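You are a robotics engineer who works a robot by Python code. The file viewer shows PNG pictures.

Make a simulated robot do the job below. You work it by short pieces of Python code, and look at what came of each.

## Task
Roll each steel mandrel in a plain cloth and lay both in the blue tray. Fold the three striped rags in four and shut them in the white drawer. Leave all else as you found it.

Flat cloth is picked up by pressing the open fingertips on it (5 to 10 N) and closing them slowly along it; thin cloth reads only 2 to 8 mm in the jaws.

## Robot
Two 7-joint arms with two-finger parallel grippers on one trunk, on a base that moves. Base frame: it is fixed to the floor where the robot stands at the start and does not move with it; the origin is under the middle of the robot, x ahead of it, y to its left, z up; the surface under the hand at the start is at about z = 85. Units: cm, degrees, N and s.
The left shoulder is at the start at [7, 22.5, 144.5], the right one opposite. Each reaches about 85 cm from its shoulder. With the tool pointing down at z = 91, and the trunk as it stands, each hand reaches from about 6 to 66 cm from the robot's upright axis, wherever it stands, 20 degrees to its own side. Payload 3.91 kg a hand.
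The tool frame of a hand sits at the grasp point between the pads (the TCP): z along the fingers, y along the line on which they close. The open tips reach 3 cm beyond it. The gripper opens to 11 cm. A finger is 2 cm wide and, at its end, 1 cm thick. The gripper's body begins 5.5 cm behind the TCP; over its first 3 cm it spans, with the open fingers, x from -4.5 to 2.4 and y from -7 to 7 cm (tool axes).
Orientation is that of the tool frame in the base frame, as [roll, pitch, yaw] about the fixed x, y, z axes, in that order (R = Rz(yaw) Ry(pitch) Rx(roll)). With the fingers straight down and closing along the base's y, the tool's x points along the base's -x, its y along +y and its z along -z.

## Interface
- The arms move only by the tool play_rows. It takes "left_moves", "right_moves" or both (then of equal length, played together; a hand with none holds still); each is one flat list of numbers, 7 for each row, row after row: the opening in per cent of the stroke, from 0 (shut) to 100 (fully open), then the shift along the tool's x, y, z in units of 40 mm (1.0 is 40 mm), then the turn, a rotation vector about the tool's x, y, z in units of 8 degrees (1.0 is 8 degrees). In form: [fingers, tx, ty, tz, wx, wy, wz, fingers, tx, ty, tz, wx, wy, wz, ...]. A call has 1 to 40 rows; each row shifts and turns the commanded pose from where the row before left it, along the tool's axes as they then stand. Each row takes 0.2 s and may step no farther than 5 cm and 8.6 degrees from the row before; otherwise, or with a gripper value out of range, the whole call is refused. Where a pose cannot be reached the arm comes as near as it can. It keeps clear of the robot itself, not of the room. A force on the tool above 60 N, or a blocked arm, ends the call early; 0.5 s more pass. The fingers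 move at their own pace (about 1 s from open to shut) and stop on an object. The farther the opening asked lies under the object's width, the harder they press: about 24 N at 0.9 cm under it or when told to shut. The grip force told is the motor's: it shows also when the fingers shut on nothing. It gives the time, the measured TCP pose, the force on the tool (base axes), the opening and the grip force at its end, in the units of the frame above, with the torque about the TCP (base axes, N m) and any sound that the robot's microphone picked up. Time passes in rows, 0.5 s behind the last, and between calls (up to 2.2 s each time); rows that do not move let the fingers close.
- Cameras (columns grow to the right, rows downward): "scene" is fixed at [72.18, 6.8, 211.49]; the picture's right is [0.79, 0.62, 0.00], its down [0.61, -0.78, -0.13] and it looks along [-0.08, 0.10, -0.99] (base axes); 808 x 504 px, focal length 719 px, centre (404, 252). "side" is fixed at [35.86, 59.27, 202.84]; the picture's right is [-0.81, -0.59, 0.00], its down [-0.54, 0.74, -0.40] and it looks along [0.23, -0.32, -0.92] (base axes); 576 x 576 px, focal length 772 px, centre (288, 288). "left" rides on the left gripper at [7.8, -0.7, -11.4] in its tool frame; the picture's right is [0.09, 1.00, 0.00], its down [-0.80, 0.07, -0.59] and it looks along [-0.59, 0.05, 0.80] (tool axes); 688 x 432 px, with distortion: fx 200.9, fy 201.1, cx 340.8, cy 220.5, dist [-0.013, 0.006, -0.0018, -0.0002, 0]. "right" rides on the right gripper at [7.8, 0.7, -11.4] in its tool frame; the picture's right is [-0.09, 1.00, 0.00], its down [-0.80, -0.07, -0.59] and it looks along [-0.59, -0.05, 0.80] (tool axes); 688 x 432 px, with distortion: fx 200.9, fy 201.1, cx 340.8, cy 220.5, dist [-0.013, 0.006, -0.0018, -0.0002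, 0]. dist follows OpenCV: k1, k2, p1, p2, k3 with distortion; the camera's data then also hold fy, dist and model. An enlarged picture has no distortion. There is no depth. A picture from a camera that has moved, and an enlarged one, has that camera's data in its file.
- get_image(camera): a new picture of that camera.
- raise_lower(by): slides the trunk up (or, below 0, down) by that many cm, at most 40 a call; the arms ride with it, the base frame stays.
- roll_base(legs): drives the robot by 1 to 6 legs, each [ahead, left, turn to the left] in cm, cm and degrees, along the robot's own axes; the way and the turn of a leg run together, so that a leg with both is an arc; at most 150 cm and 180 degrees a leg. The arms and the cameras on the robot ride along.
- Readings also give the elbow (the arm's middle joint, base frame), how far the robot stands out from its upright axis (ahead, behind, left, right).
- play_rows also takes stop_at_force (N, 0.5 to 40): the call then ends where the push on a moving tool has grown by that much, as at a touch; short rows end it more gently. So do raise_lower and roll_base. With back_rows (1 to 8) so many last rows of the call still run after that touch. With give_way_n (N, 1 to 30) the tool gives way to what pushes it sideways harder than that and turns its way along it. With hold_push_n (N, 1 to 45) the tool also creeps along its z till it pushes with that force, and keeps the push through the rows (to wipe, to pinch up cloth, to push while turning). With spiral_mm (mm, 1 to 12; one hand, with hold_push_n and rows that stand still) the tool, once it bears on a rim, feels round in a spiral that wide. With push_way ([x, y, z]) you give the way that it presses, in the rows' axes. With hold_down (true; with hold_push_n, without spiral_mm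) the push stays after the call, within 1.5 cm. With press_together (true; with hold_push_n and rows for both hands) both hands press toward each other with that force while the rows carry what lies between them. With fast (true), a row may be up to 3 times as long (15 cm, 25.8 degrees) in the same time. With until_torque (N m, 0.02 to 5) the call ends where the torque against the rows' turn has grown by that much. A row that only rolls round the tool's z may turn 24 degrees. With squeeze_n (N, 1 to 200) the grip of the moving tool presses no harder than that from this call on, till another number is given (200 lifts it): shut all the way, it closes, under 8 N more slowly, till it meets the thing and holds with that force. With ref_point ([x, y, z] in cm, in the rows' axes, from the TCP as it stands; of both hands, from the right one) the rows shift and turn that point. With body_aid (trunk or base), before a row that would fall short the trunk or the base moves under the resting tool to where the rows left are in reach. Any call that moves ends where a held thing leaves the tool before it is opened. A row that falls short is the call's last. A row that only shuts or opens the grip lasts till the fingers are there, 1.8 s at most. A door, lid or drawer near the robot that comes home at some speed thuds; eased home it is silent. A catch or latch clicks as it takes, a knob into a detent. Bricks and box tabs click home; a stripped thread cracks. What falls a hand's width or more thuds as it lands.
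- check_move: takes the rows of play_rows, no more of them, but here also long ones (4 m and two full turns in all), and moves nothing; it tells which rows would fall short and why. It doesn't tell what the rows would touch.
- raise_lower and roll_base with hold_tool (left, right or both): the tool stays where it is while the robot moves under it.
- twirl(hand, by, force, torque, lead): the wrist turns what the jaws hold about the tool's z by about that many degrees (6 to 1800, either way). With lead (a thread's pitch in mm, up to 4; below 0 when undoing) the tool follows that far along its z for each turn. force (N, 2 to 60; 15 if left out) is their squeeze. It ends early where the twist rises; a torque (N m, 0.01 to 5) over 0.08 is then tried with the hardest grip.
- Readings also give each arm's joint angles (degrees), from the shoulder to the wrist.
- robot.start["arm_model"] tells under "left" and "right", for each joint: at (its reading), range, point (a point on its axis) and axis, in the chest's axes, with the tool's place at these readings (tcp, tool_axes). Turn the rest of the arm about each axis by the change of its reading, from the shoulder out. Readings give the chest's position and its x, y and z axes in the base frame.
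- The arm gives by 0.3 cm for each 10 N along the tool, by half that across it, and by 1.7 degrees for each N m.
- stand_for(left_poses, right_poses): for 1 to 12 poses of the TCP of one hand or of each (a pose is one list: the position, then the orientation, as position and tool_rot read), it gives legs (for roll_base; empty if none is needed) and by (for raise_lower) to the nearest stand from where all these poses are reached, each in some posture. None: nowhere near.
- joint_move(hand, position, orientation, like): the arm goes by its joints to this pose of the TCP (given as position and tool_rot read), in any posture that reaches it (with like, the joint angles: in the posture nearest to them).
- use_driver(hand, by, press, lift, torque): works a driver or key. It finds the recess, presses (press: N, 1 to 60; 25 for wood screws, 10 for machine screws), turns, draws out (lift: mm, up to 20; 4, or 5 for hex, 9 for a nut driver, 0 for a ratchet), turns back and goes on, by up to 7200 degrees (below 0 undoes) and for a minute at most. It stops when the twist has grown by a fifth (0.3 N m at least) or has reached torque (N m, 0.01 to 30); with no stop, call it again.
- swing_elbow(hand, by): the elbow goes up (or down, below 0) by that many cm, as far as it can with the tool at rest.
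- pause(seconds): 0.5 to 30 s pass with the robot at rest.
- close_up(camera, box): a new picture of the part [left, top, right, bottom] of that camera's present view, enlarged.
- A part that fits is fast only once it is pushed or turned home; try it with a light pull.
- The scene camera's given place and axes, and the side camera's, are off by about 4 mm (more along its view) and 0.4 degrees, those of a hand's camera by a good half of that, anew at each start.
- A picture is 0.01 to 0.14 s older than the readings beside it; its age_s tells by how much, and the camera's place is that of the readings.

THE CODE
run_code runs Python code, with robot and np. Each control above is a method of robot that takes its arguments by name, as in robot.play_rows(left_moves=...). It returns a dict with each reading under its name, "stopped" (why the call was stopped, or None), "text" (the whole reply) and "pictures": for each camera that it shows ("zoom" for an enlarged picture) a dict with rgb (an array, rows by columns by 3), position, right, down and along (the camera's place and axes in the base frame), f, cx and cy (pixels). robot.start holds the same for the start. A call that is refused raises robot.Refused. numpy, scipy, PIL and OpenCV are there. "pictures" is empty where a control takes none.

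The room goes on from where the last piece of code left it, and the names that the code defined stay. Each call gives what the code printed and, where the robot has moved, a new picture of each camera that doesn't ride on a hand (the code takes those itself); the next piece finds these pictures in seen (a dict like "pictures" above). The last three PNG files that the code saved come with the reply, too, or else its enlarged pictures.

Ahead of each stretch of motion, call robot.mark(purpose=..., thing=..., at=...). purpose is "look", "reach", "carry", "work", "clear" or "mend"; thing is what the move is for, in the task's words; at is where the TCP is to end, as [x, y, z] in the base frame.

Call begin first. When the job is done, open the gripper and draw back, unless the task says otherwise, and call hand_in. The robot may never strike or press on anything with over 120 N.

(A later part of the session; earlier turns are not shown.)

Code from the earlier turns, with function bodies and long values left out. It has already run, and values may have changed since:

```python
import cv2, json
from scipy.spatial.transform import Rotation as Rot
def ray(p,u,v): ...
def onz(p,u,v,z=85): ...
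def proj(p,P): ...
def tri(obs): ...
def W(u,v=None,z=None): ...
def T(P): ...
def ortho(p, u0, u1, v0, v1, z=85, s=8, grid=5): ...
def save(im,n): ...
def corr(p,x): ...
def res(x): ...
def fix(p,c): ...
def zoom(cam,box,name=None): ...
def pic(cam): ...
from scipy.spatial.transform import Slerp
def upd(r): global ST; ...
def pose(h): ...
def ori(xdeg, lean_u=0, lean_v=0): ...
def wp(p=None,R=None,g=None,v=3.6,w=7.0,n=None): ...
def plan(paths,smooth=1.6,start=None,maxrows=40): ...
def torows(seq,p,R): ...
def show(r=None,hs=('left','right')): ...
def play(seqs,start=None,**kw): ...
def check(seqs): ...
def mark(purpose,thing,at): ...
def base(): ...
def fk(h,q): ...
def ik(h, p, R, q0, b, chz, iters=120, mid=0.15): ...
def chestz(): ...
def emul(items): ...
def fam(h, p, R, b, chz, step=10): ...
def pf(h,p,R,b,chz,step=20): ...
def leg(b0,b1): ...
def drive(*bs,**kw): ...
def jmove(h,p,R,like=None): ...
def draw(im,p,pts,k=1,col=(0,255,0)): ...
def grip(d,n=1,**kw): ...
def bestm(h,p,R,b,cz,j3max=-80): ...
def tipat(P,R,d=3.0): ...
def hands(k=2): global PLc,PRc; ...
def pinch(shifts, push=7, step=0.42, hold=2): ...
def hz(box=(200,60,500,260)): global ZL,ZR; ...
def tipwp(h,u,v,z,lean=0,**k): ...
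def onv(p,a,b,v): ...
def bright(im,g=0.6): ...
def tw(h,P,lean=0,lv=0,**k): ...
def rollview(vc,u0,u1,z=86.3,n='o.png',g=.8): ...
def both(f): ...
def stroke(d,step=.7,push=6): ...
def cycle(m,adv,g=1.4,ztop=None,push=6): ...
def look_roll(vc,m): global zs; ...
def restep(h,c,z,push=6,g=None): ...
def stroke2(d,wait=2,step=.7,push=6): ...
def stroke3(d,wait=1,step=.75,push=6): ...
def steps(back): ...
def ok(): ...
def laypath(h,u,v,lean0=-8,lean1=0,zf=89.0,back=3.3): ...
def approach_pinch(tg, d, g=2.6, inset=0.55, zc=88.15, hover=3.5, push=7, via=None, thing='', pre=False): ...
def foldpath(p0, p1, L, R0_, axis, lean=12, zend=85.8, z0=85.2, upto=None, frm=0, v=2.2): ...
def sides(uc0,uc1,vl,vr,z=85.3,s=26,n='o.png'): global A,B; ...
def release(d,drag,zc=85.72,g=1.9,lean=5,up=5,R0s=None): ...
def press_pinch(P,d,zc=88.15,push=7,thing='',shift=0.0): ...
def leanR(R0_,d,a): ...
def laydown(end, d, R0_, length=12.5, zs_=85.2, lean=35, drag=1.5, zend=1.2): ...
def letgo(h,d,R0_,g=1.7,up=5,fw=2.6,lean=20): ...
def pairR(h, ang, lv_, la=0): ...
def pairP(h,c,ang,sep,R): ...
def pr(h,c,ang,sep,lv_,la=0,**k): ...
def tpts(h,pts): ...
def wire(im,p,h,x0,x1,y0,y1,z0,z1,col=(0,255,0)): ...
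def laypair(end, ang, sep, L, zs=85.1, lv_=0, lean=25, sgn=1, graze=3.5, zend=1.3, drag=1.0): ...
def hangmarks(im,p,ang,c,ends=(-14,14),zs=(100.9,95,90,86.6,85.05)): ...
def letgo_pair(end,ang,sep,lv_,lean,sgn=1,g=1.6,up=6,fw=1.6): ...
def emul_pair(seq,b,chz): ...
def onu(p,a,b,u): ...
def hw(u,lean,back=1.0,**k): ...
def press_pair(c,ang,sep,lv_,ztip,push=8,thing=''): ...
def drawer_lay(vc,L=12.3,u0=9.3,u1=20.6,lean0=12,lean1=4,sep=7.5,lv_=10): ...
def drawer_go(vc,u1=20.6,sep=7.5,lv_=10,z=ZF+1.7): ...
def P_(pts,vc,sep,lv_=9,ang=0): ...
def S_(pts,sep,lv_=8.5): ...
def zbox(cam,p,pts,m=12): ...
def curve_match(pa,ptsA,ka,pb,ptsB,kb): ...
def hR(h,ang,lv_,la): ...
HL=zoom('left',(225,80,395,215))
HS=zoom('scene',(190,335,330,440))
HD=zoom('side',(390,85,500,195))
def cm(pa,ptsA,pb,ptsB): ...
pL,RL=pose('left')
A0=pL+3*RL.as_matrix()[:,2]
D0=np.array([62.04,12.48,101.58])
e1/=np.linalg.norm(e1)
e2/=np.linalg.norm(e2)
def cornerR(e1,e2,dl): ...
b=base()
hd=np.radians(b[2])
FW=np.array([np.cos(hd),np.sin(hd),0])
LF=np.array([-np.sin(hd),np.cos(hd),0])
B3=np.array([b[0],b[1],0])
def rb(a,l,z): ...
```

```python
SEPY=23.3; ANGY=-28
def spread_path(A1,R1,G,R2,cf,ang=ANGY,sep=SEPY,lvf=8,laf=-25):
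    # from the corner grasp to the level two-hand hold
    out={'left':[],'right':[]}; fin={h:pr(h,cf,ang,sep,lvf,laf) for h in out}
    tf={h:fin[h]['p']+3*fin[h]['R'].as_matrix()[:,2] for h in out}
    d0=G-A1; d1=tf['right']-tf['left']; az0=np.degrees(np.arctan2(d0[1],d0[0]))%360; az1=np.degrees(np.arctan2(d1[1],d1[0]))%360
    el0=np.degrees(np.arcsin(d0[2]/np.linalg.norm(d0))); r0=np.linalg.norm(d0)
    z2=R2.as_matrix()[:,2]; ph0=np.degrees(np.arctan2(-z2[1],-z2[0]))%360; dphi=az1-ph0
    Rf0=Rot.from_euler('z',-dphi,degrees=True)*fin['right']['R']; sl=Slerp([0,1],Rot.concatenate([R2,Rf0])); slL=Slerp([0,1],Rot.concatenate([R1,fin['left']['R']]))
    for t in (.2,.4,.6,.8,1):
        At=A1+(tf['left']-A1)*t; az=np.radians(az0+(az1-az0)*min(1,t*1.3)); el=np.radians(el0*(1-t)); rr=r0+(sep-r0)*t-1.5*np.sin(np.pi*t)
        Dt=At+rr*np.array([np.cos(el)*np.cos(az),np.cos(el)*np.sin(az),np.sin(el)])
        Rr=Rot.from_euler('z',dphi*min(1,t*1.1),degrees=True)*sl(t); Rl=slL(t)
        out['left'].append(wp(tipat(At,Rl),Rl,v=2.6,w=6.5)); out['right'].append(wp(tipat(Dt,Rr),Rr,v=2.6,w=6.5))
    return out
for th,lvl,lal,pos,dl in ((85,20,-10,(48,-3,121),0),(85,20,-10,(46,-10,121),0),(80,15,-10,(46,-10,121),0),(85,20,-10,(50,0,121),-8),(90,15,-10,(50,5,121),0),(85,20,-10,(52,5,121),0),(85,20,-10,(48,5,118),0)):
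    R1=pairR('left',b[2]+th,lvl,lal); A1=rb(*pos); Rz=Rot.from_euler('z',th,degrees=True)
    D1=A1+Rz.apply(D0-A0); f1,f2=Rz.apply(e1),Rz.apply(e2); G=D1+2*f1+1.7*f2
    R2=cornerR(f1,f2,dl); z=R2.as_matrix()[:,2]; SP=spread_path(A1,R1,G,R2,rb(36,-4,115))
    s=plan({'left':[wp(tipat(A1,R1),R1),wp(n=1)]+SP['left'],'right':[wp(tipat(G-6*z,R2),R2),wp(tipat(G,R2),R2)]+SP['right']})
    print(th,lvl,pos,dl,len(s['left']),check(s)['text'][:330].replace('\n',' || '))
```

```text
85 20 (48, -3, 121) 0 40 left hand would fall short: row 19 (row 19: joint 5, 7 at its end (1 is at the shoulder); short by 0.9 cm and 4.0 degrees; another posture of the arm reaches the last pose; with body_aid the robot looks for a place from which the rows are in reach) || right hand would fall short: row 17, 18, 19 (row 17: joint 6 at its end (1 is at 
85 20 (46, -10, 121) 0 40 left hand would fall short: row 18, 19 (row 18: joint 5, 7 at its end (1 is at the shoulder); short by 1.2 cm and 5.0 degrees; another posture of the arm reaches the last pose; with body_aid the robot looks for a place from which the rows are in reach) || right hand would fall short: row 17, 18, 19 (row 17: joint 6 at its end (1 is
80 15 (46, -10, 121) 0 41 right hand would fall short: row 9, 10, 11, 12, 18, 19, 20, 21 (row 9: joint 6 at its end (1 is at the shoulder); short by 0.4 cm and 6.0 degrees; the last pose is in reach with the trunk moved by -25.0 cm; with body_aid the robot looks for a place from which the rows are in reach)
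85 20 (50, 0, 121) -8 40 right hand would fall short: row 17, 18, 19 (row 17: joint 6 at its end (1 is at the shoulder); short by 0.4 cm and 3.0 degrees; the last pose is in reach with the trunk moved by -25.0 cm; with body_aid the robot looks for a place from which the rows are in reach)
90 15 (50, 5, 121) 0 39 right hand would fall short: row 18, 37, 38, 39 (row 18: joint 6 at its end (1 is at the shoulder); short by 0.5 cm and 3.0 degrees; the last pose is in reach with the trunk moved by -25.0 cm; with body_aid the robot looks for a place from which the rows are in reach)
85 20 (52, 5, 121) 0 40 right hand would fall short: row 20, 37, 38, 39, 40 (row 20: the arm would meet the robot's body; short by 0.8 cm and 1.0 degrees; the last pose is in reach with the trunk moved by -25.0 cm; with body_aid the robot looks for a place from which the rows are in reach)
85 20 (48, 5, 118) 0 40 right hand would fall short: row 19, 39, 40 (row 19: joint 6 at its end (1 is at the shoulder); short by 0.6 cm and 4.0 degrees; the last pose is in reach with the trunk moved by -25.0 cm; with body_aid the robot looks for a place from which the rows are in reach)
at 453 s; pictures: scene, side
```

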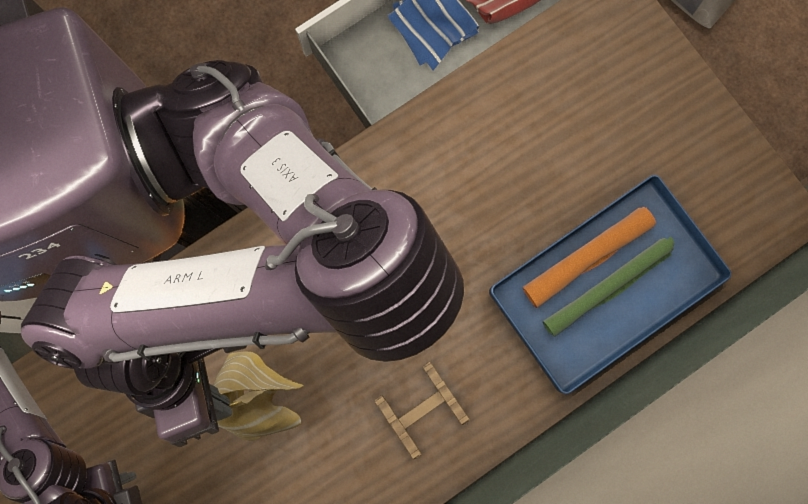

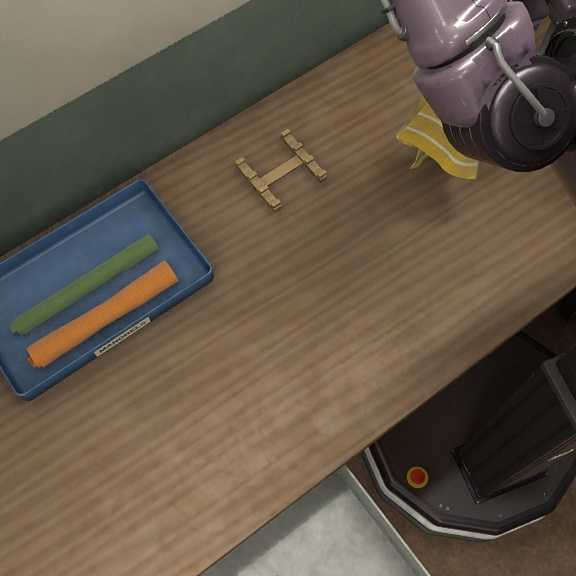

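```python
for th,lvl,lal,pos,dl,dy,laf,lvf in ((85,15,-10,(50,4,121),0,15,-35,8),(85,15,-10,(50,4,121),0,25,-35,8),(85,15,-10,(48,4,121),5,20,-40,8),(88,12,-10,(50,4,121),0,15,-30,15)):
    R1=pairR('left',b[2]+th,lvl,lal); A1=rb(*pos); Rz=Rot.from_euler('z',th,degrees=True)
    D1=A1+Rz.apply(D0-A0); f1,f2=Rz.apply(e1),Rz.apply(e2); G=D1+2*f1+1.7*f2
    R2=Rot.from_rotvec(f1*np.radians(dy))*cornerR(f1,f2,dl); z=R2.as_matrix()[:,2]; SP=spread_path(A1,R1,G,R2,rb(36,-4,115),laf=laf,lvf=lvf)
    s=plan({'left':[wp(tipat(A1,R1),R1),wp(n=1)]+SP['left'],'right':[wp(tipat(G-6*z,R2),R2),wp(tipat(G,R2),R2)]+SP['right']})
    print(th,lvl,pos,dl,dy,len(s['left']),check(s)['text'][:330].replace('\n',' || '))
```

```text
85 15 (50, 4, 121) 0 15 37 right hand would fall short: row 34, 35, 36, 37 (row 34: joint 4, 5 at its end (1 is at the shoulder); short by 1.1 cm and 3.0 degrees; the last pose is in reach with the trunk moved by -30.0 cm; with body_aid the robot looks for a place from which the rows are in reach)
85 15 (50, 4, 121) 0 25 36 right hand would fall short: row 33, 34, 35, 36 (row 33: joint 4, 5 at its end (1 is at the shoulder); short by 1.1 cm and 3.0 degrees; the last pose is in reach with the trunk moved by -30.0 cm; with body_aid the robot looks for a place from which the rows are in reach)
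85 15 (48, 4, 121) 5 20 36 right hand would fall short: row 32, 33, 34, 35, 36 (row 32: the arm would meet the robot's body; short by 0.9 cm and 3.0 degrees; the last pose is in reach with the trunk moved by -35.0 cm; with body_aid the robot looks for a place from which the rows are in reach)
88 12 (50, 4, 121) 0 15 37 right hand would fall short: row 32, 34, 35, 36, 37 (row 32: joint 4 at its end (1 is at the shoulder); short by 0.8 cm and 3.0 degrees; the last pose is in reach with the trunk moved by -30.0 cm; with body_aid the robot looks for a place from which the rows are in reach)
at 453 s; pictures: scene, side
```

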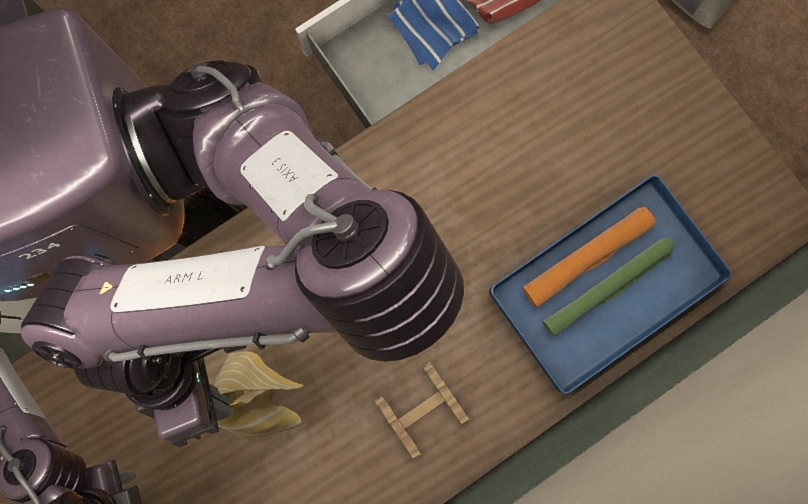

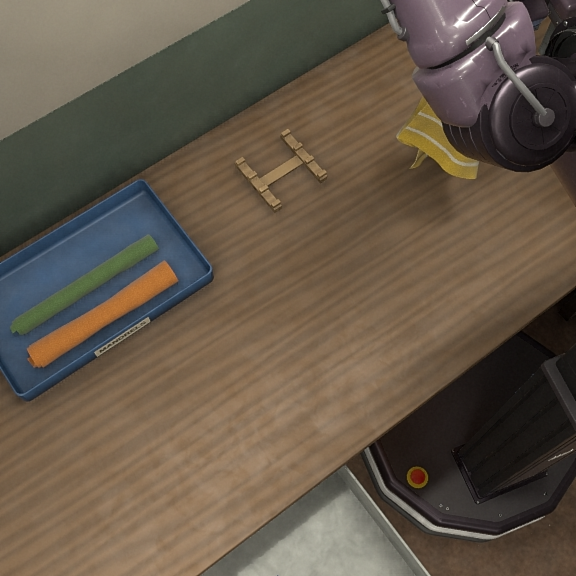

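```python
th,lvl,lal,pos,dl,dy=85,12,-14,(50,4,121.5),0,18
R1=pairR('left',b[2]+th,lvl,lal); A1=rb(*pos); Rz=Rot.from_euler('z',th,degrees=True)
D1=A1+Rz.apply(D0-A0); f1,f2=Rz.apply(e1),Rz.apply(e2); G=D1+2*f1+1.7*f2
R2=Rot.from_rotvec(f1*np.radians(dy))*cornerR(f1,f2,dl); z=R2.as_matrix()[:,2]
for cf,laf in ((rb(48,-4,115),-30),(rb(46,-2,115),-25),(rb(50,-2,115),-20)):
    SP=spread_path(A1,R1,G,R2,cf,laf=laf,ang=-25)
    s=plan({'left':[wp(tipat(A1,R1),R1),wp(n=1)]+SP['left'],'right':[wp(tipat(G-6*z,R2),R2),wp(tipat(G,R2),R2)]+SP['right']}); print(laf,len(s['left']),check(s)['text'][:230])
pR,RR=pose('right'); Rm=Slerp([0,1],Rot.concatenate([RR,R2]))(.55); RLm=Slerp([0,1],Rot.concatenate([RL,R1]))(.65)
pre=tipat(G-10*z,R2); print(A1.round(1),D1.round(1),pre.round(1),R2.as_matrix().round(2))
s=plan({'left':[wp(pL+(tipat(A1,R1)-pL)*.75,RLm,v=2),wp(tipat(A1,R1),R1,v=2)],'right':[wp((pre[0]-1,-9,106),Rm,g=4.5),wp(pre,R2,v=3)]}); t=check(s)['text']; print(len(s['left']),t)
```

```text
-30 37 every row is in reach
-25 37 every row is in reach
-20 38 every row is in reach
[ 74.9  -3.3 121.5] [68.8 -0.7 99.1] [ 60.9   4.4 105.9] [[-0.38  0.57  0.73]
 [ 0.21  0.82 -0.53]
 [-0.9  -0.05 -0.44]]
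19 right hand would fall short: row 18, 19 (row 18: joint 6 at its end (1 is at the shoulder); short by 0.9 cm and 3.0 degrees; no clear posture reaches the last pose from here; it does with the base 0.0 cm ahead and 10.0 to the left; it does with the tool turned by [12.0, 9.0, -1.0] degrees about the base axes; with body_aid the robot looks for a place from which the rows are in reach)
at 453 s; pictures: scene, side
```

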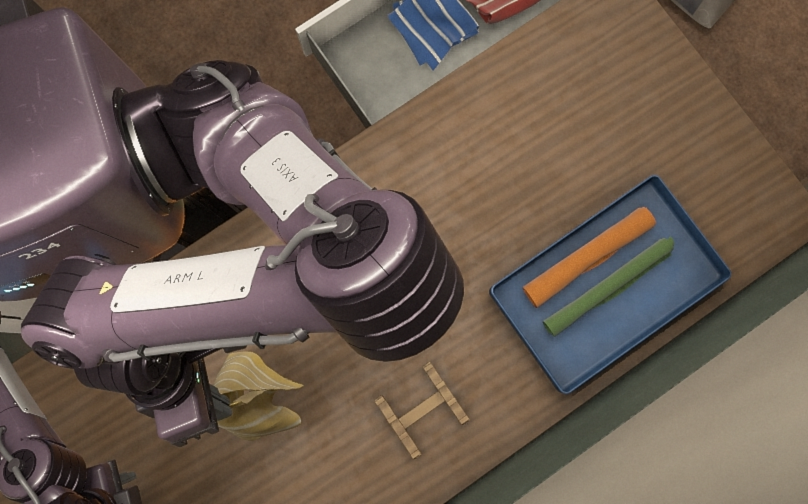

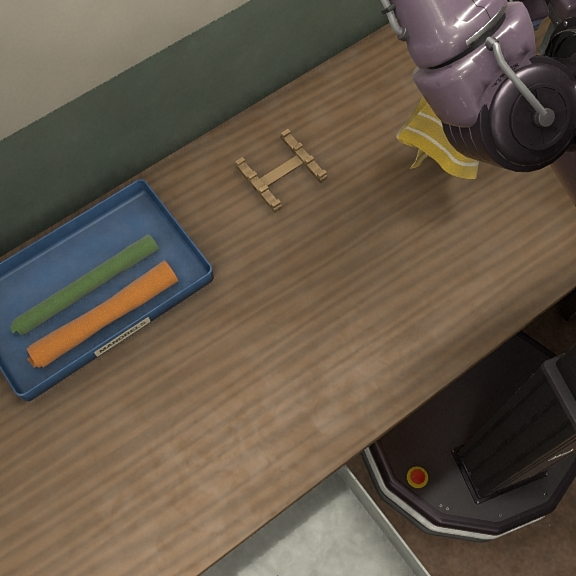

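```python
pos=(50,0.5,121.5); dy=24
R1=pairR('left',b[2]+th,lvl,lal); A1=rb(*pos)
D1=A1+Rz.apply(D0-A0); G=D1+2*f1+1.7*f2
R2=Rot.from_rotvec(f1*np.radians(dy))*cornerR(f1,f2,dl); z=R2.as_matrix()[:,2]; pre=tipat(G-9*z,R2); Rm=Slerp([0,1],Rot.concatenate([RR,R2]))(.55)
s=plan({'left':[wp(pL+(tipat(A1,R1)-pL)*.8,RLm,v=2),wp(tipat(A1,R1),R1,v=2)],'right':[wp((56,-13,105),Rm,g=4.5),wp(pre,R2,v=3)]}); t=check(s)['text']; print(len(s['left']),t)
if t.startswith('every'):
    mark('reach','yellow striped rag',tipat(G,R2)); r=play(s); show(r)
    hands(2)
```

```text
19 every row is in reach
left p [ 73.09  -7.07 124.33] x [-0.9   0.39 -0.2 ] z [ 0.27  0.14 -0.95] F [ 0.2 -0.6 -0.6] w 0.17 gf 24.7 q [122, -2, -118, 91, -74, 19, 171] el [ 63.  16. 160.]
right p [ 60.01  -0.57 105.54] x [-0.38  0.21 -0.9 ] z [ 0.78 -0.44 -0.44] F [-0.7  1.2  0.3] w 4.32 gf 0.0 q [-17, -7, -67, 96, 81, -9, -8] el [ 20. -10. 116.]
   left joints allow a turn about the tool's z of [140.0, 0.0]
   right joints allow a turn about the tool's z of [0.0, -160.0]
at 459 s; pictures: scene, side, l.png, r.png
```

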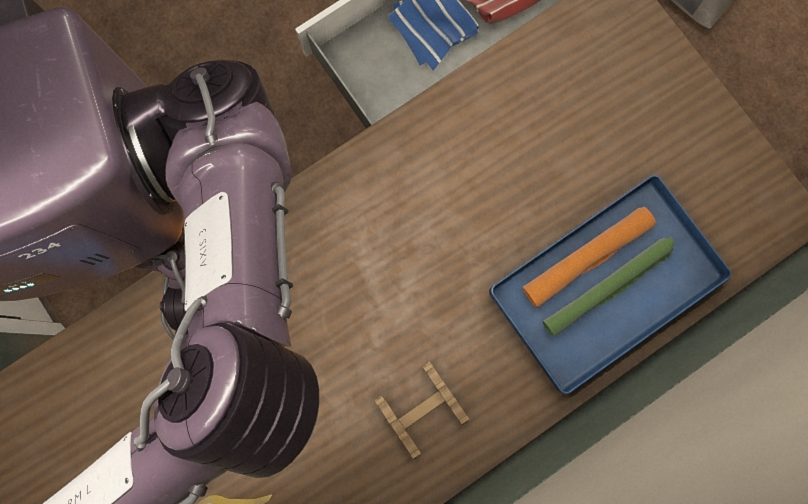

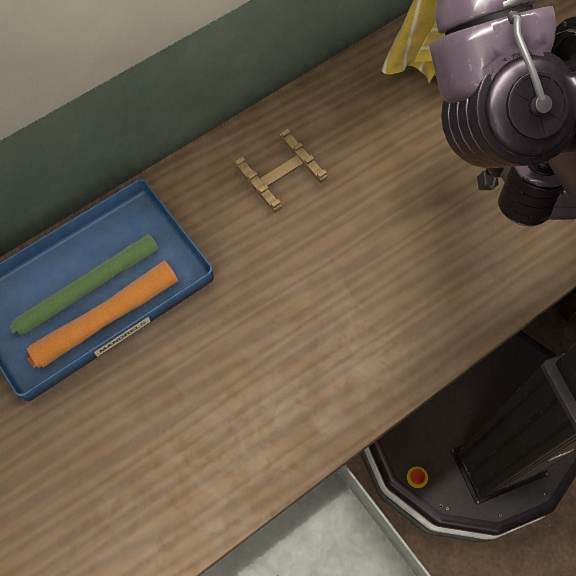

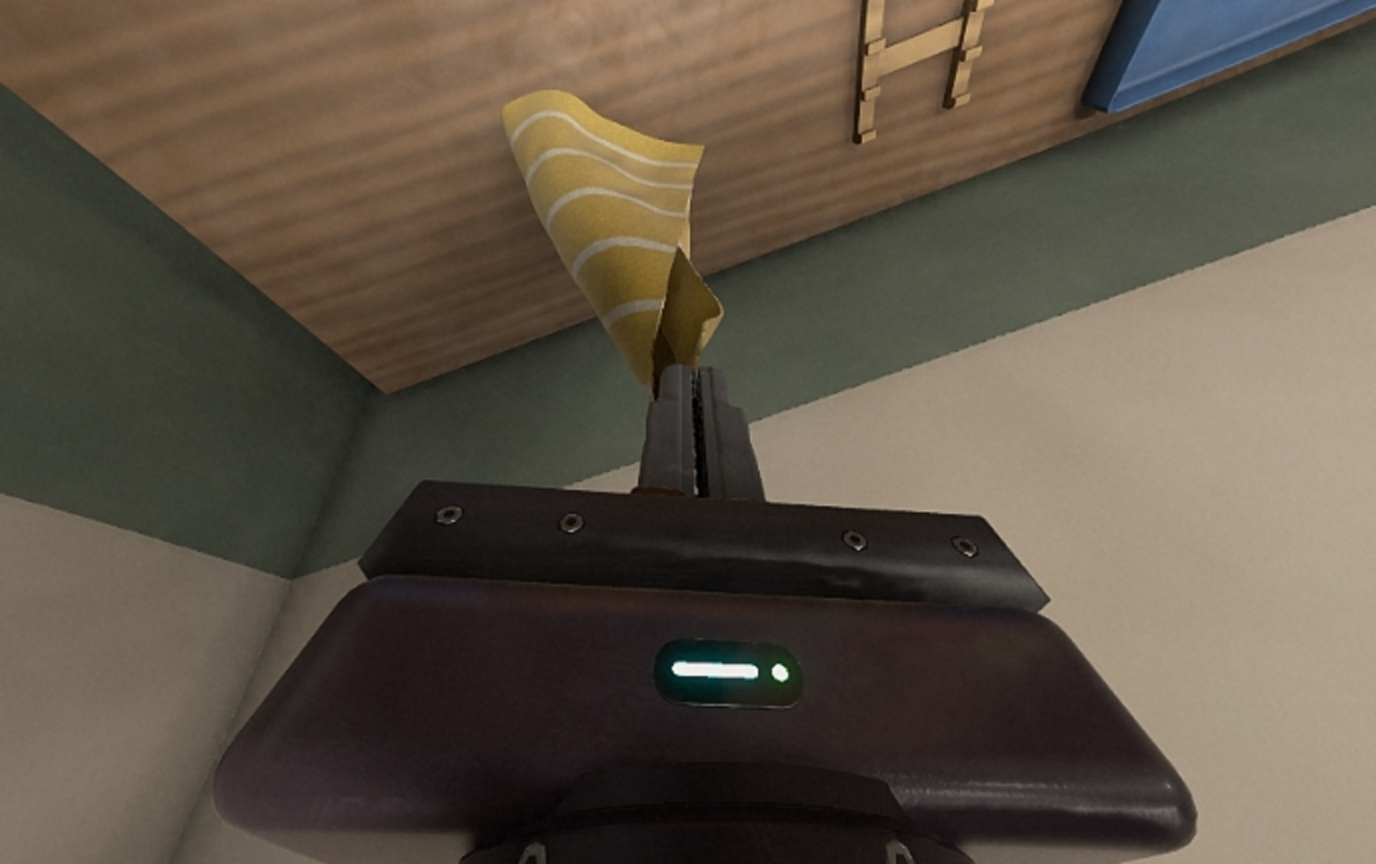

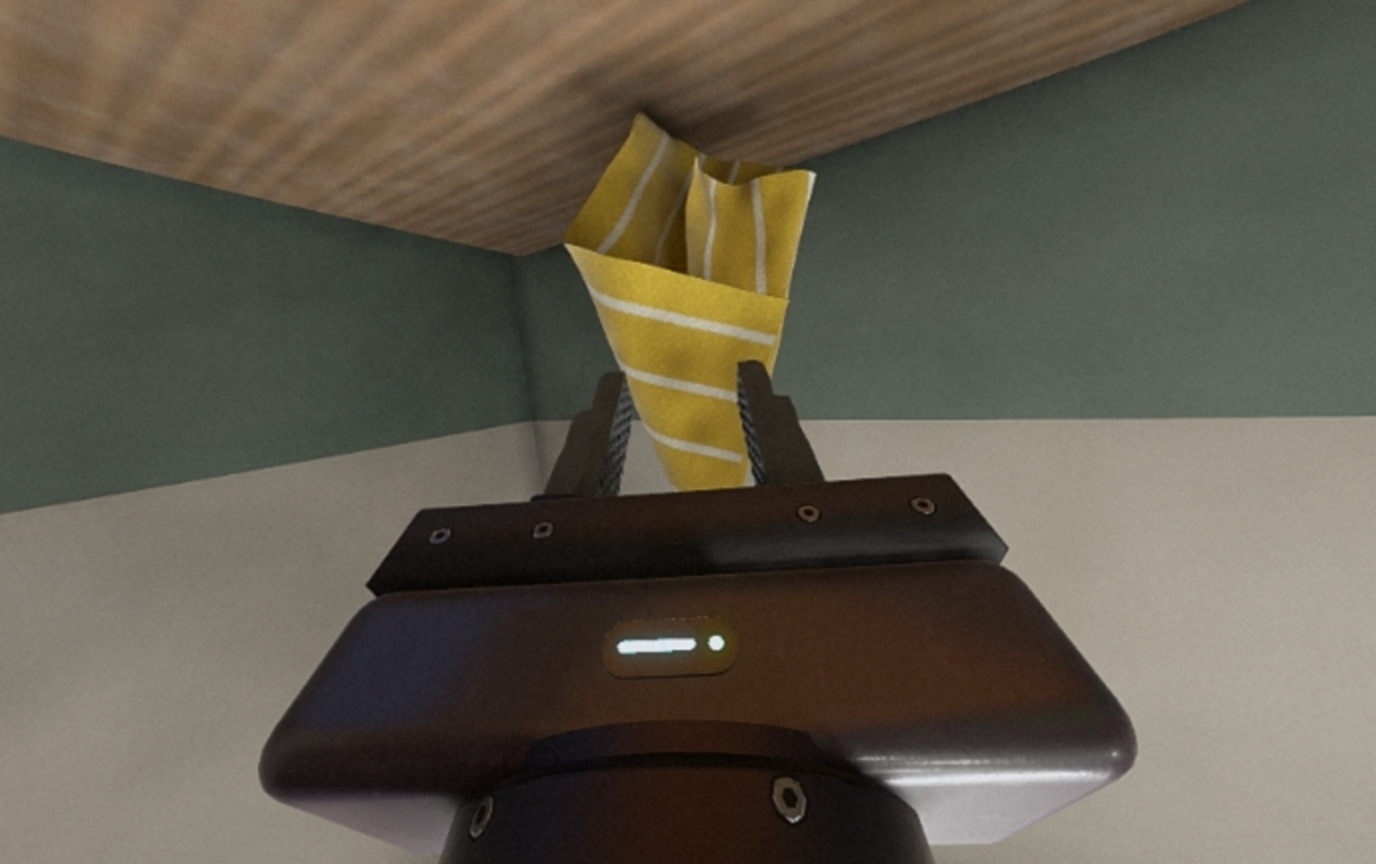

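```python
HL=zoom('left',(225,35,395,215)); HR=zoom('right',(250,45,440,250))
save(np.hstack([bright(HL['rgb'],.8),cv2.resize(bright(HR['rgb'],.8),HL['rgb'].shape[1::-1])]),'h.png'); print(HL['rgb'].shape,HR['rgb'].shape)
```

```text
(433, 688, 3) (433, 688, 3)
at 459 s; pictures: h.png
```

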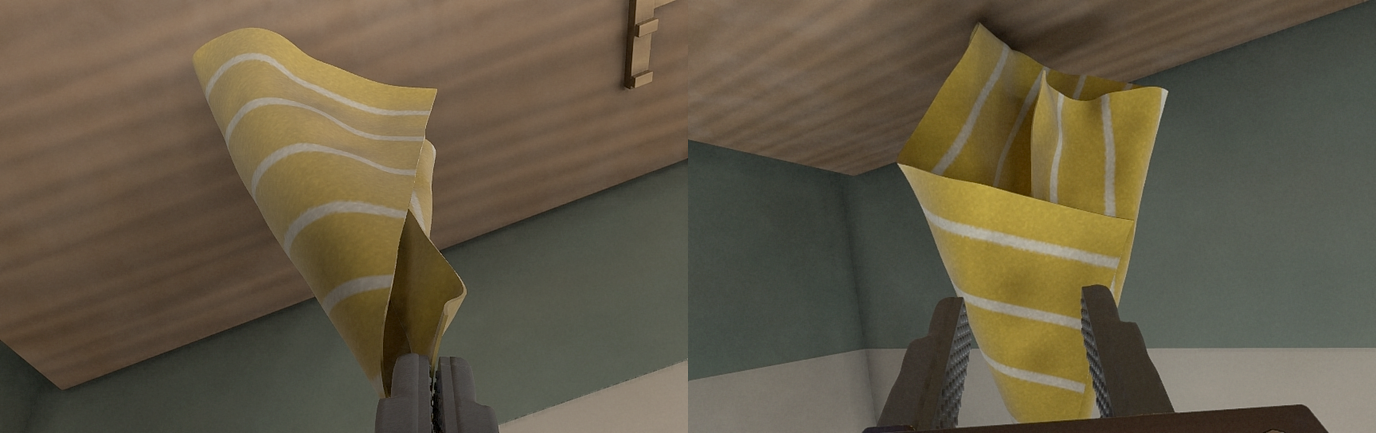

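```python
for n,o in (('D',[(HL,437,90),(HR,445,219)]),('stripe7',[(HL,429,113),(HR,431,262)]),('stripe5',[(HL,415,173),(HR,396,388)])):
    X,e=tri(o); print(n,T(X).round(2),np.round(e,2))
print('edge D-C'); cm(HR,[(410,212),(370,203),(330,193),(290,183),(250,173)],HL,[(437,90),(400,87),(360,78),(320,62),(290,42),(255,28),(220,33),(195,55)])
print(pose('right')[0], A1)
```

```text
D [ 72.63  -0.61 100.01] [0.03 0.03]
stripe7 [ 72.9   -1.65 102.2 ] [0.03 0.03]
stripe5 [ 72.49  -4.09 109.74] [0.02 0.02]
edge D-C
   [72.04 -2.45 99.4 ] 0.02
   [71.14 -4.42 98.7 ] 0.01
   [69.95 -6.3  97.99] 0.0
   [68.45 -7.92 97.39] 0.0
   [67.47 -9.86 96.65] 0.0
[ 60.01420841  -0.56902455 105.54      ] [ 74.01655988  -6.67879104 121.5       ]
at 459 s; pictures: none, as the robot has not moved
```

```python
for th,lvl,lal,dp in ((85,12,-14,(0,0,3.5)),(85,8,-14,(1.5,1,3.5)),(85,5,-8,(1,1,3.5)),(82,5,-8,(1,1,3.5)),(80,5,-5,(1,1,3.5))):
    R1n=pairR('left',b[2]+th,lvl,lal); A1n=A1+dp
    s=plan({'left':[wp(tipat(A1n,R1n),R1n,v=1.2)]}); t=check(s)['text']; print(th,lvl,lal,t[:140])
    if t.startswith('every'): break
if t.startswith('every'):
    mark('carry','yellow striped rag',tipat(A1n,R1n)); r=play(s); A1,R1=A1n,R1n; r=upd(robot.pause(seconds=1.5)); show(r)
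    HL=zoom('left',(225,35,395,215)); HR=zoom('right',(250,45,440,250))
    save(np.hstack([bright(HL['rgb'],.8),bright(HR['rgb'],.8)]),'h.png')
```

```text
85 12 -14 every row is in reach
left p [ 73.16  -7.16 127.89] x [-0.9   0.38 -0.2 ] z [ 0.28  0.15 -0.95] F [-0.1  0.3  0. ] w 0.17 gf 23.9 q [129, -3, -119, 91, -73, 25, 171] el [ 61.  16. 162.]
right p [ 60.01  -0.58 105.54] x [-0.38  0.21 -0.9 ] z [ 0.78 -0.44 -0.44] F [-0.5  1.1  0.3] w 4.32 gf 0.0 q [-17, -7, -67, 95, 81, -9, -8] el [ 20. -10. 116.]
   left_mean force [0.03, 0.14, -0.01]
   right_mean force [-0.11, 1.18, 0.32]
at 463 s; pictures: scene, side, h.png
```

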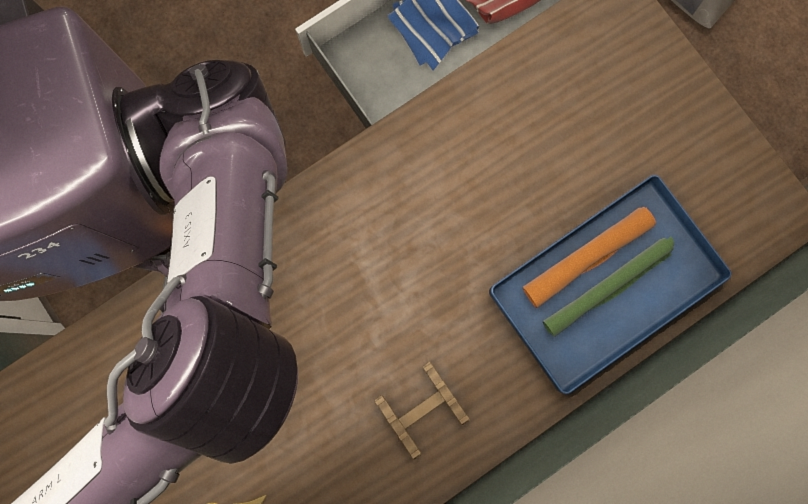

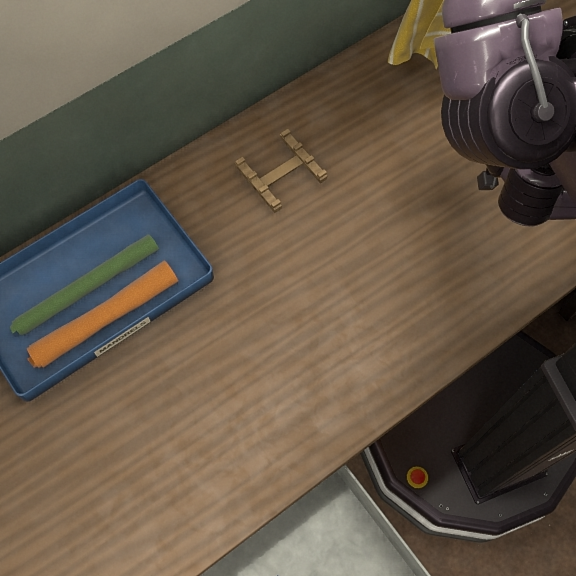

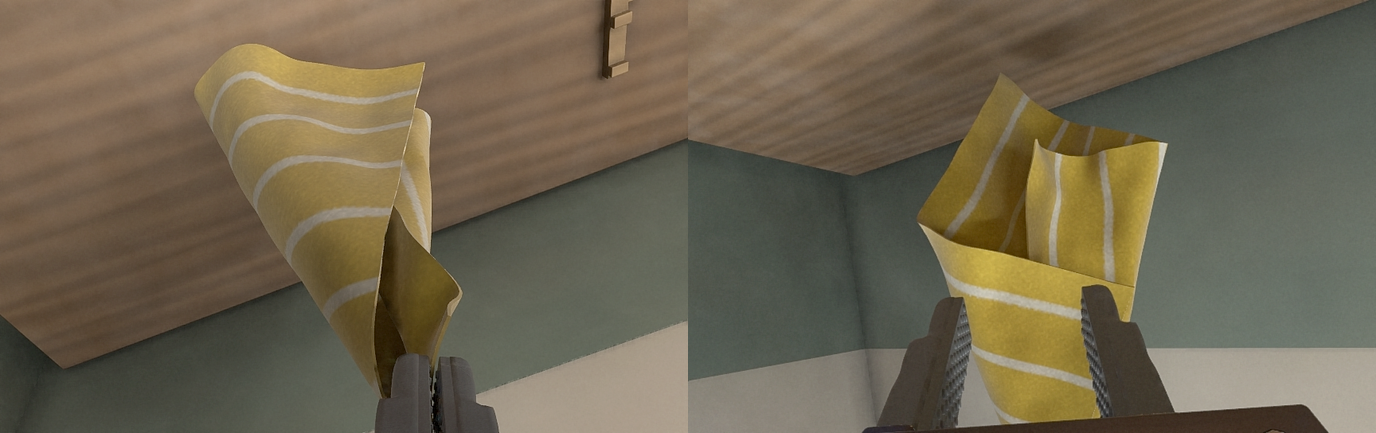

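```python
HL2=zoom('left',(225,35,395,215)); HR2=zoom('right',(250,45,440,250))
save(np.hstack([bright(HL2['rgb'],.8),bright(HR2['rgb'],.8)]),'h.png')
for n,o in (('D',[(HL,425,63),(HR,446,288)]),):
    X,e=tri(o); print(n,T(X).round(2),np.round(e,2))
print('edge D-C'); cm(HR,[(410,279),(370,268),(330,257),(290,248),(250,235)],HL,[(425,63),(390,68),(350,68),(310,62),(275,50),(245,44),(220,58),(195,90)])
print('edge D-A'); 
```

```text
D [ 71.39  -0.61 103.68] [0.29 0.29]
edge D-C
   [ 71.15  -2.27 103.1 ] 0.01
   [ 70.69  -4.47 102.29] 0.0
   [ 69.94  -6.65 101.46] 0.02
   [ 68.84  -8.64 100.76] 0.01
   [ 68.39 -11.2   99.71] 0.01
edge D-A
at 463 s; pictures: h.png
```

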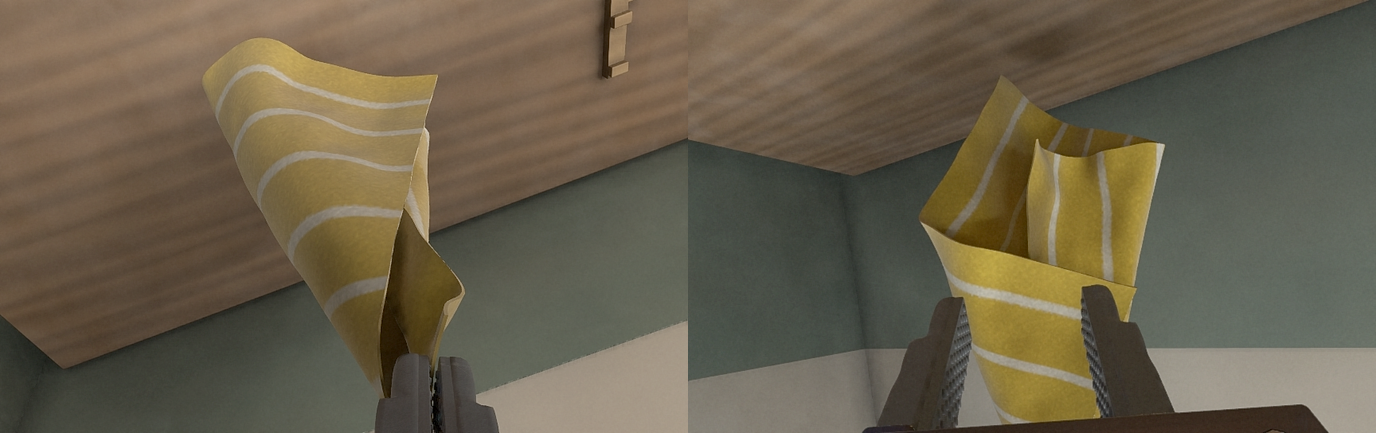

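```python
for th,lvl,lal,dp in ((85,-5,-20,(0,0,-1)),(85,-10,-20,(-2,1,-1)),(85,-15,-20,(-3,1,-1)),(90,-10,-20,(-2,2,-1)),(90,-15,-14,(-3,3,-1)),(95,-15,-14,(-3,3,-1)),(100,-15,-14,(-2,4,-1))):
    R1n=pairR('left',b[2]+th,lvl,lal); A1n=A1+dp
    s=plan({'left':[wp(tipat(A1n,R1n),R1n,v=1.2)]}); t=check(s)['text']; print(th,lvl,lal,t[:140])
def rR(az,vl):  # right hand, wrist toward heading az, V lean vl
    return pairR('right',az-270,vl,0)
for az in (150,140,130,120):
  for G_ in ((70,-2,104),(70,-8,104)):
    R=rR(az,66); z=R.as_matrix()[:,2]; G_=np.array(G_,float)
    print(az,G_,check(plan({'right':[wp(tipat(G_-5*z,R),R),wp(tipat(G_,R),R)]}))['text'][:120])
```

```text
85 -5 -20 every row is in reach
85 -10 -20 every row is in reach
85 -15 -20 left hand would fall short: row 5 (row 5: the arm would meet the robot's body; short by 0.4 cm and 5.0 degrees; no clear posture reaches the
90 -10 -20 every row is in reach
90 -15 -14 every row is in reach
95 -15 -14 every row is in reach
100 -15 -14 every row is in reach
150 [ 70.  -2. 104.] right hand would fall short: row 1, 2, 3 (row 1: the arm would meet the robot's body; short by 0.9 cm and 0.0 degrees; a
150 [ 70.  -8. 104.] every row is in reach
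140 [ 70.  -2. 104.] right hand would fall short: row 1, 2, 3 (row 1: the arm would meet the robot's body; short by 1.0 cm and 2.0 degrees; a
140 [ 70.  -8. 104.] right hand would fall short: row 1, 2, 3 (row 1: the arm would meet the robot's body; short by 1.0 cm and 2.0 degrees; a
130 [ 70.  -2. 104.] right hand would fall short: row 1, 2, 3, 4 (row 1: the arm would meet the robot's body; short by 0.8 cm and 2.0 degrees
130 [ 70.  -8. 104.] right hand would fall short: row 1, 2, 3, 4 (row 1: the arm would meet the robot's body; short by 0.7 cm and 2.0 degrees
120 [ 70.  -2. 104.] right hand would fall short: row 1, 2, 3, 4, 5, 6 (row 1: the arm would meet the robot's body; short by 0.6 cm and 2.0 d
120 [ 70.  -8. 104.] right hand would fall short: row 1, 2, 3, 4, 5, 6 (row 1: the arm would meet the robot's body; short by 0.5 cm and 2.0 d
at 463 s; pictures: scene, side
```

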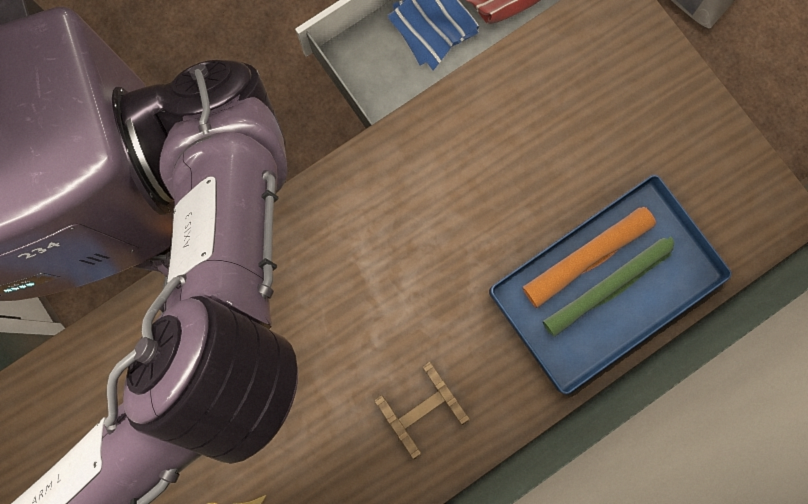

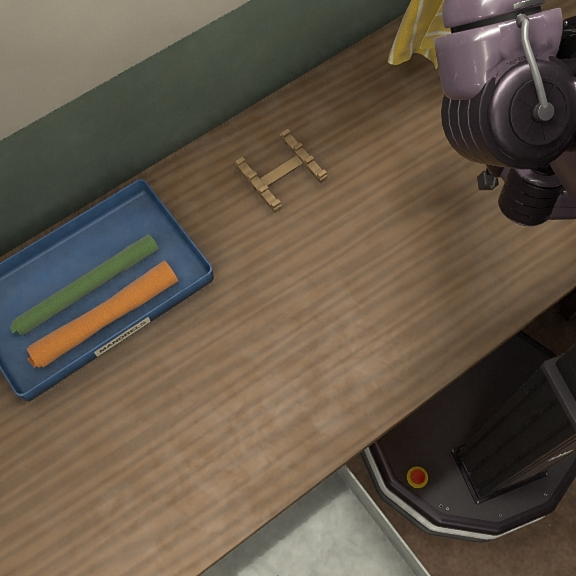

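```python
for th,lvl,lal,dp in ((100,-13,-14,(0,0,-1)),(100,-13,-14,(0,1.5,-1)),(97,-12,-14,(0,0,-1)),(97,-12,-14,(-1,1.5,-1)),(95,-12,-14,(-1,1.5,-1)),(100,-15,-14,(-2,4,-1))):
    R1n=pairR('left',b[2]+th,lvl,lal); A1n=A1+dp
    s=plan({'left':[wp(tipat(A1n,R1n),R1n,v=1.2,w=3.5)]},smooth=3); t=check(s)['text']; print(th,lvl,lal,dp,t[:140])
    if t.startswith('every'): break
if t.startswith('every'):
    mark('carry','yellow striped rag',tipat(A1n,R1n)); r=play(s); A1,R1=A1n,R1n; r=upd(robot.pause(seconds=2)); show(r)
    HL=zoom('left',(225,55,395,235)); HR=zoom('right',(250,45,440,250))
    save(np.hstack([bright(HL['rgb'],.8),bright(HR['rgb'],.8)]),'h.png')
```

```text
100 -13 -14 (0, 0, -1) every row is in reach
left p [ 74.53  -7.53 126.92] x [-0.98  0.07  0.19] z [-0.17  0.25 -0.95] F [ 0.1  1.1 -0.3] w 0.17 gf 24.1 q [122, -17, -136, 60, -80, 62, 159] el [ 60.   9. 158.]
right p [ 60.    -0.59 105.54] x [-0.38  0.22 -0.9 ] z [ 0.78 -0.44 -0.44] F [-0.4  1.5  0.4] w 4.32 gf 0.0 q [-17, -7, -67, 95, 81, -9, -8] el [ 20. -10. 116.]
   left_mean force [0.47, 1.01, -0.4]
   right_mean force [0.06, 1.6, 0.48]
at 468 s; pictures: scene, side, h.png
```

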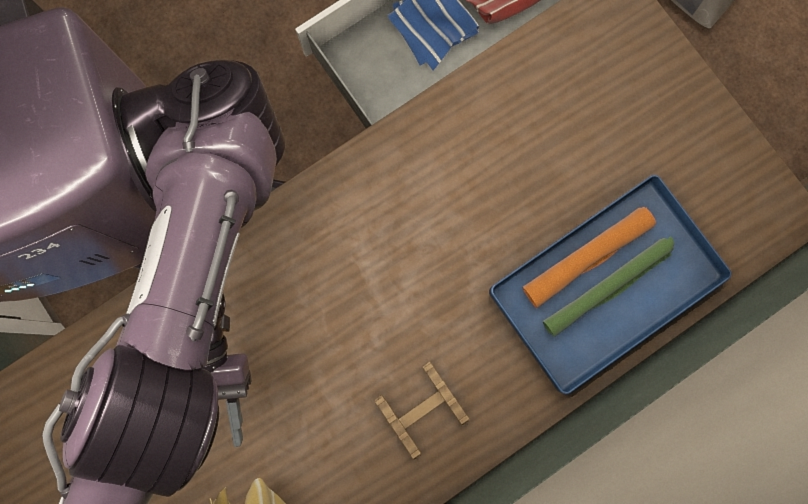

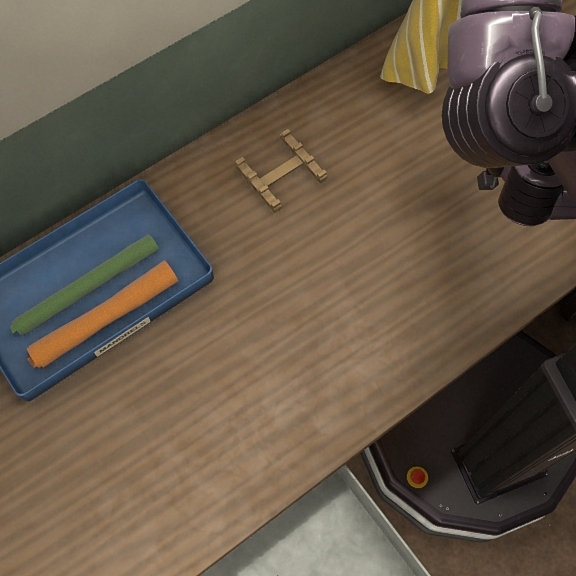

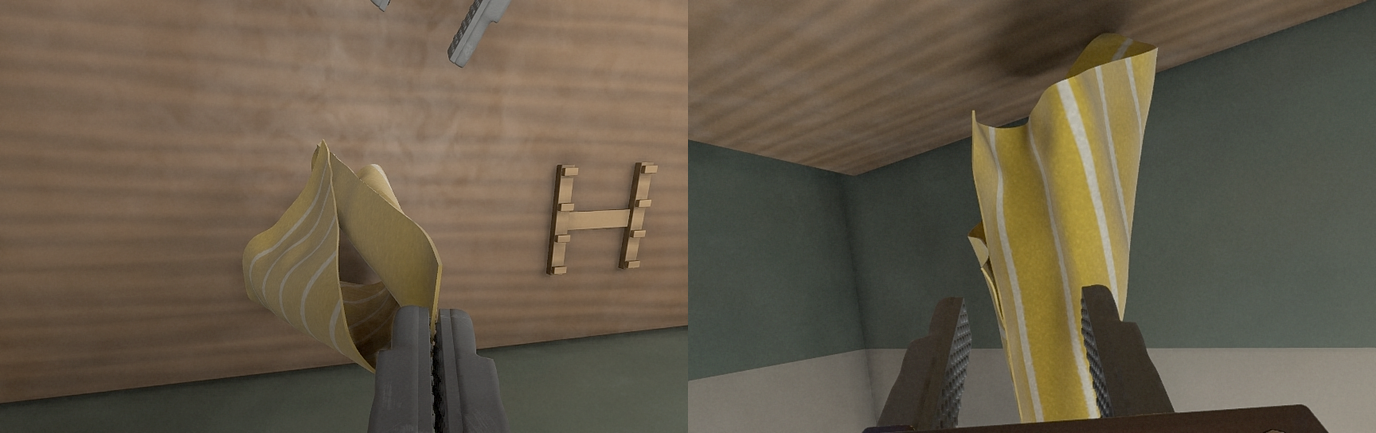

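```python
HL=zoom('left',(255,95,355,185)); HR=zoom('right',(285,80,365,190))
save(np.hstack([bright(HL['rgb'],.8),bright(HR['rgb'],.8)]),'h.png')
```

```text
at 468 s; pictures: h.png
```

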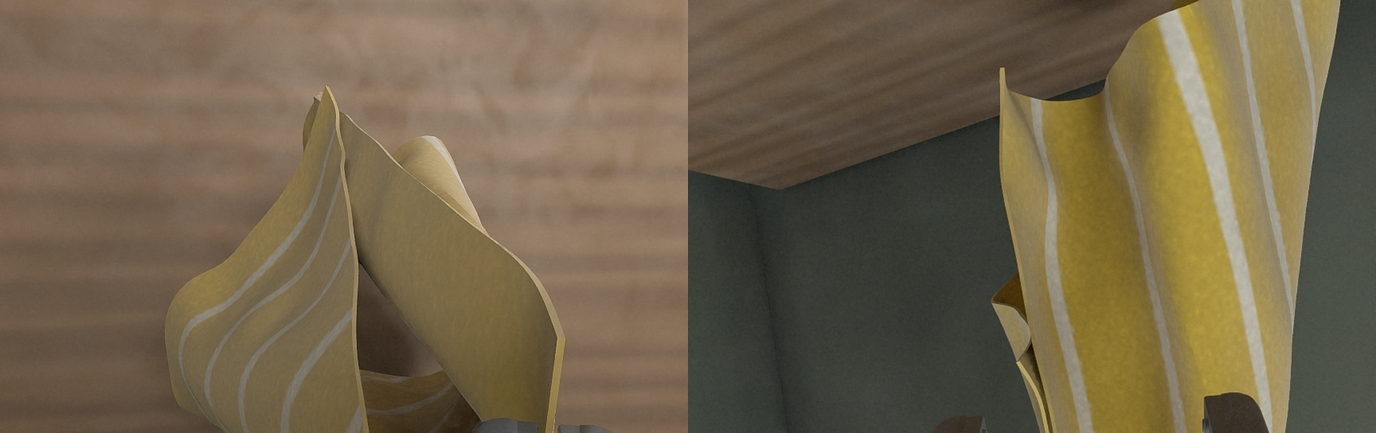

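```python
for th,lvl,lal,dp in ((100,-3,-16,(0,0,0)),(100,-3,-16,(1,0,0)),(97,-3,-16,(1,0,0)),(95,-3,-16,(1,0,0)),(92,-3,-16,(0,0,0))):
    R1n=pairR('left',b[2]+th,lvl,lal); A1n=A1+dp
    s=plan({'left':[wp(tipat(A1n,R1n),R1n,v=1.2,w=2.5)]},smooth=3); t=check(s)['text']; print(th,lvl,lal,dp,t[:140])
    if t.startswith('every'): break
if t.startswith('every'):
    mark('carry','yellow striped rag',tipat(A1n,R1n)); r=play(s); A1,R1=A1n,R1n; r=upd(robot.pause(seconds=2)); show(r)
    HL=zoom('left',(250,65,380,185)); HR=zoom('right',(275,85,395,205))
    save(np.hstack([bright(HL['rgb'],.8),bright(HR['rgb'],.8)]),'h.png')
```

```text
100 -3 -16 (0, 0, 0) every row is in reach
left p [ 74.13  -7.47 126.9 ] x [-1.    0.08  0.05] z [-0.03  0.28 -0.96] F [ 0.2 -0.   1.5] w 0.17 gf 24.3 q [124, -15, -130, 67, -80, 50, 167] el [ 60.  11. 159.]
right p [ 60.    -0.59 105.54] x [-0.38  0.22 -0.9 ] z [ 0.78 -0.44 -0.44] F [-0.7  2.   0.4] w 4.32 gf 0.1 q [-17, -7, -67, 95, 81, -9, -8] el [ 20. -10. 116.]
   left_mean force [0.29, -0.05, 1.3]
   right_mean force [-0.02, 1.98, 0.37]
at 472 s; pictures: scene, side, h.png
```

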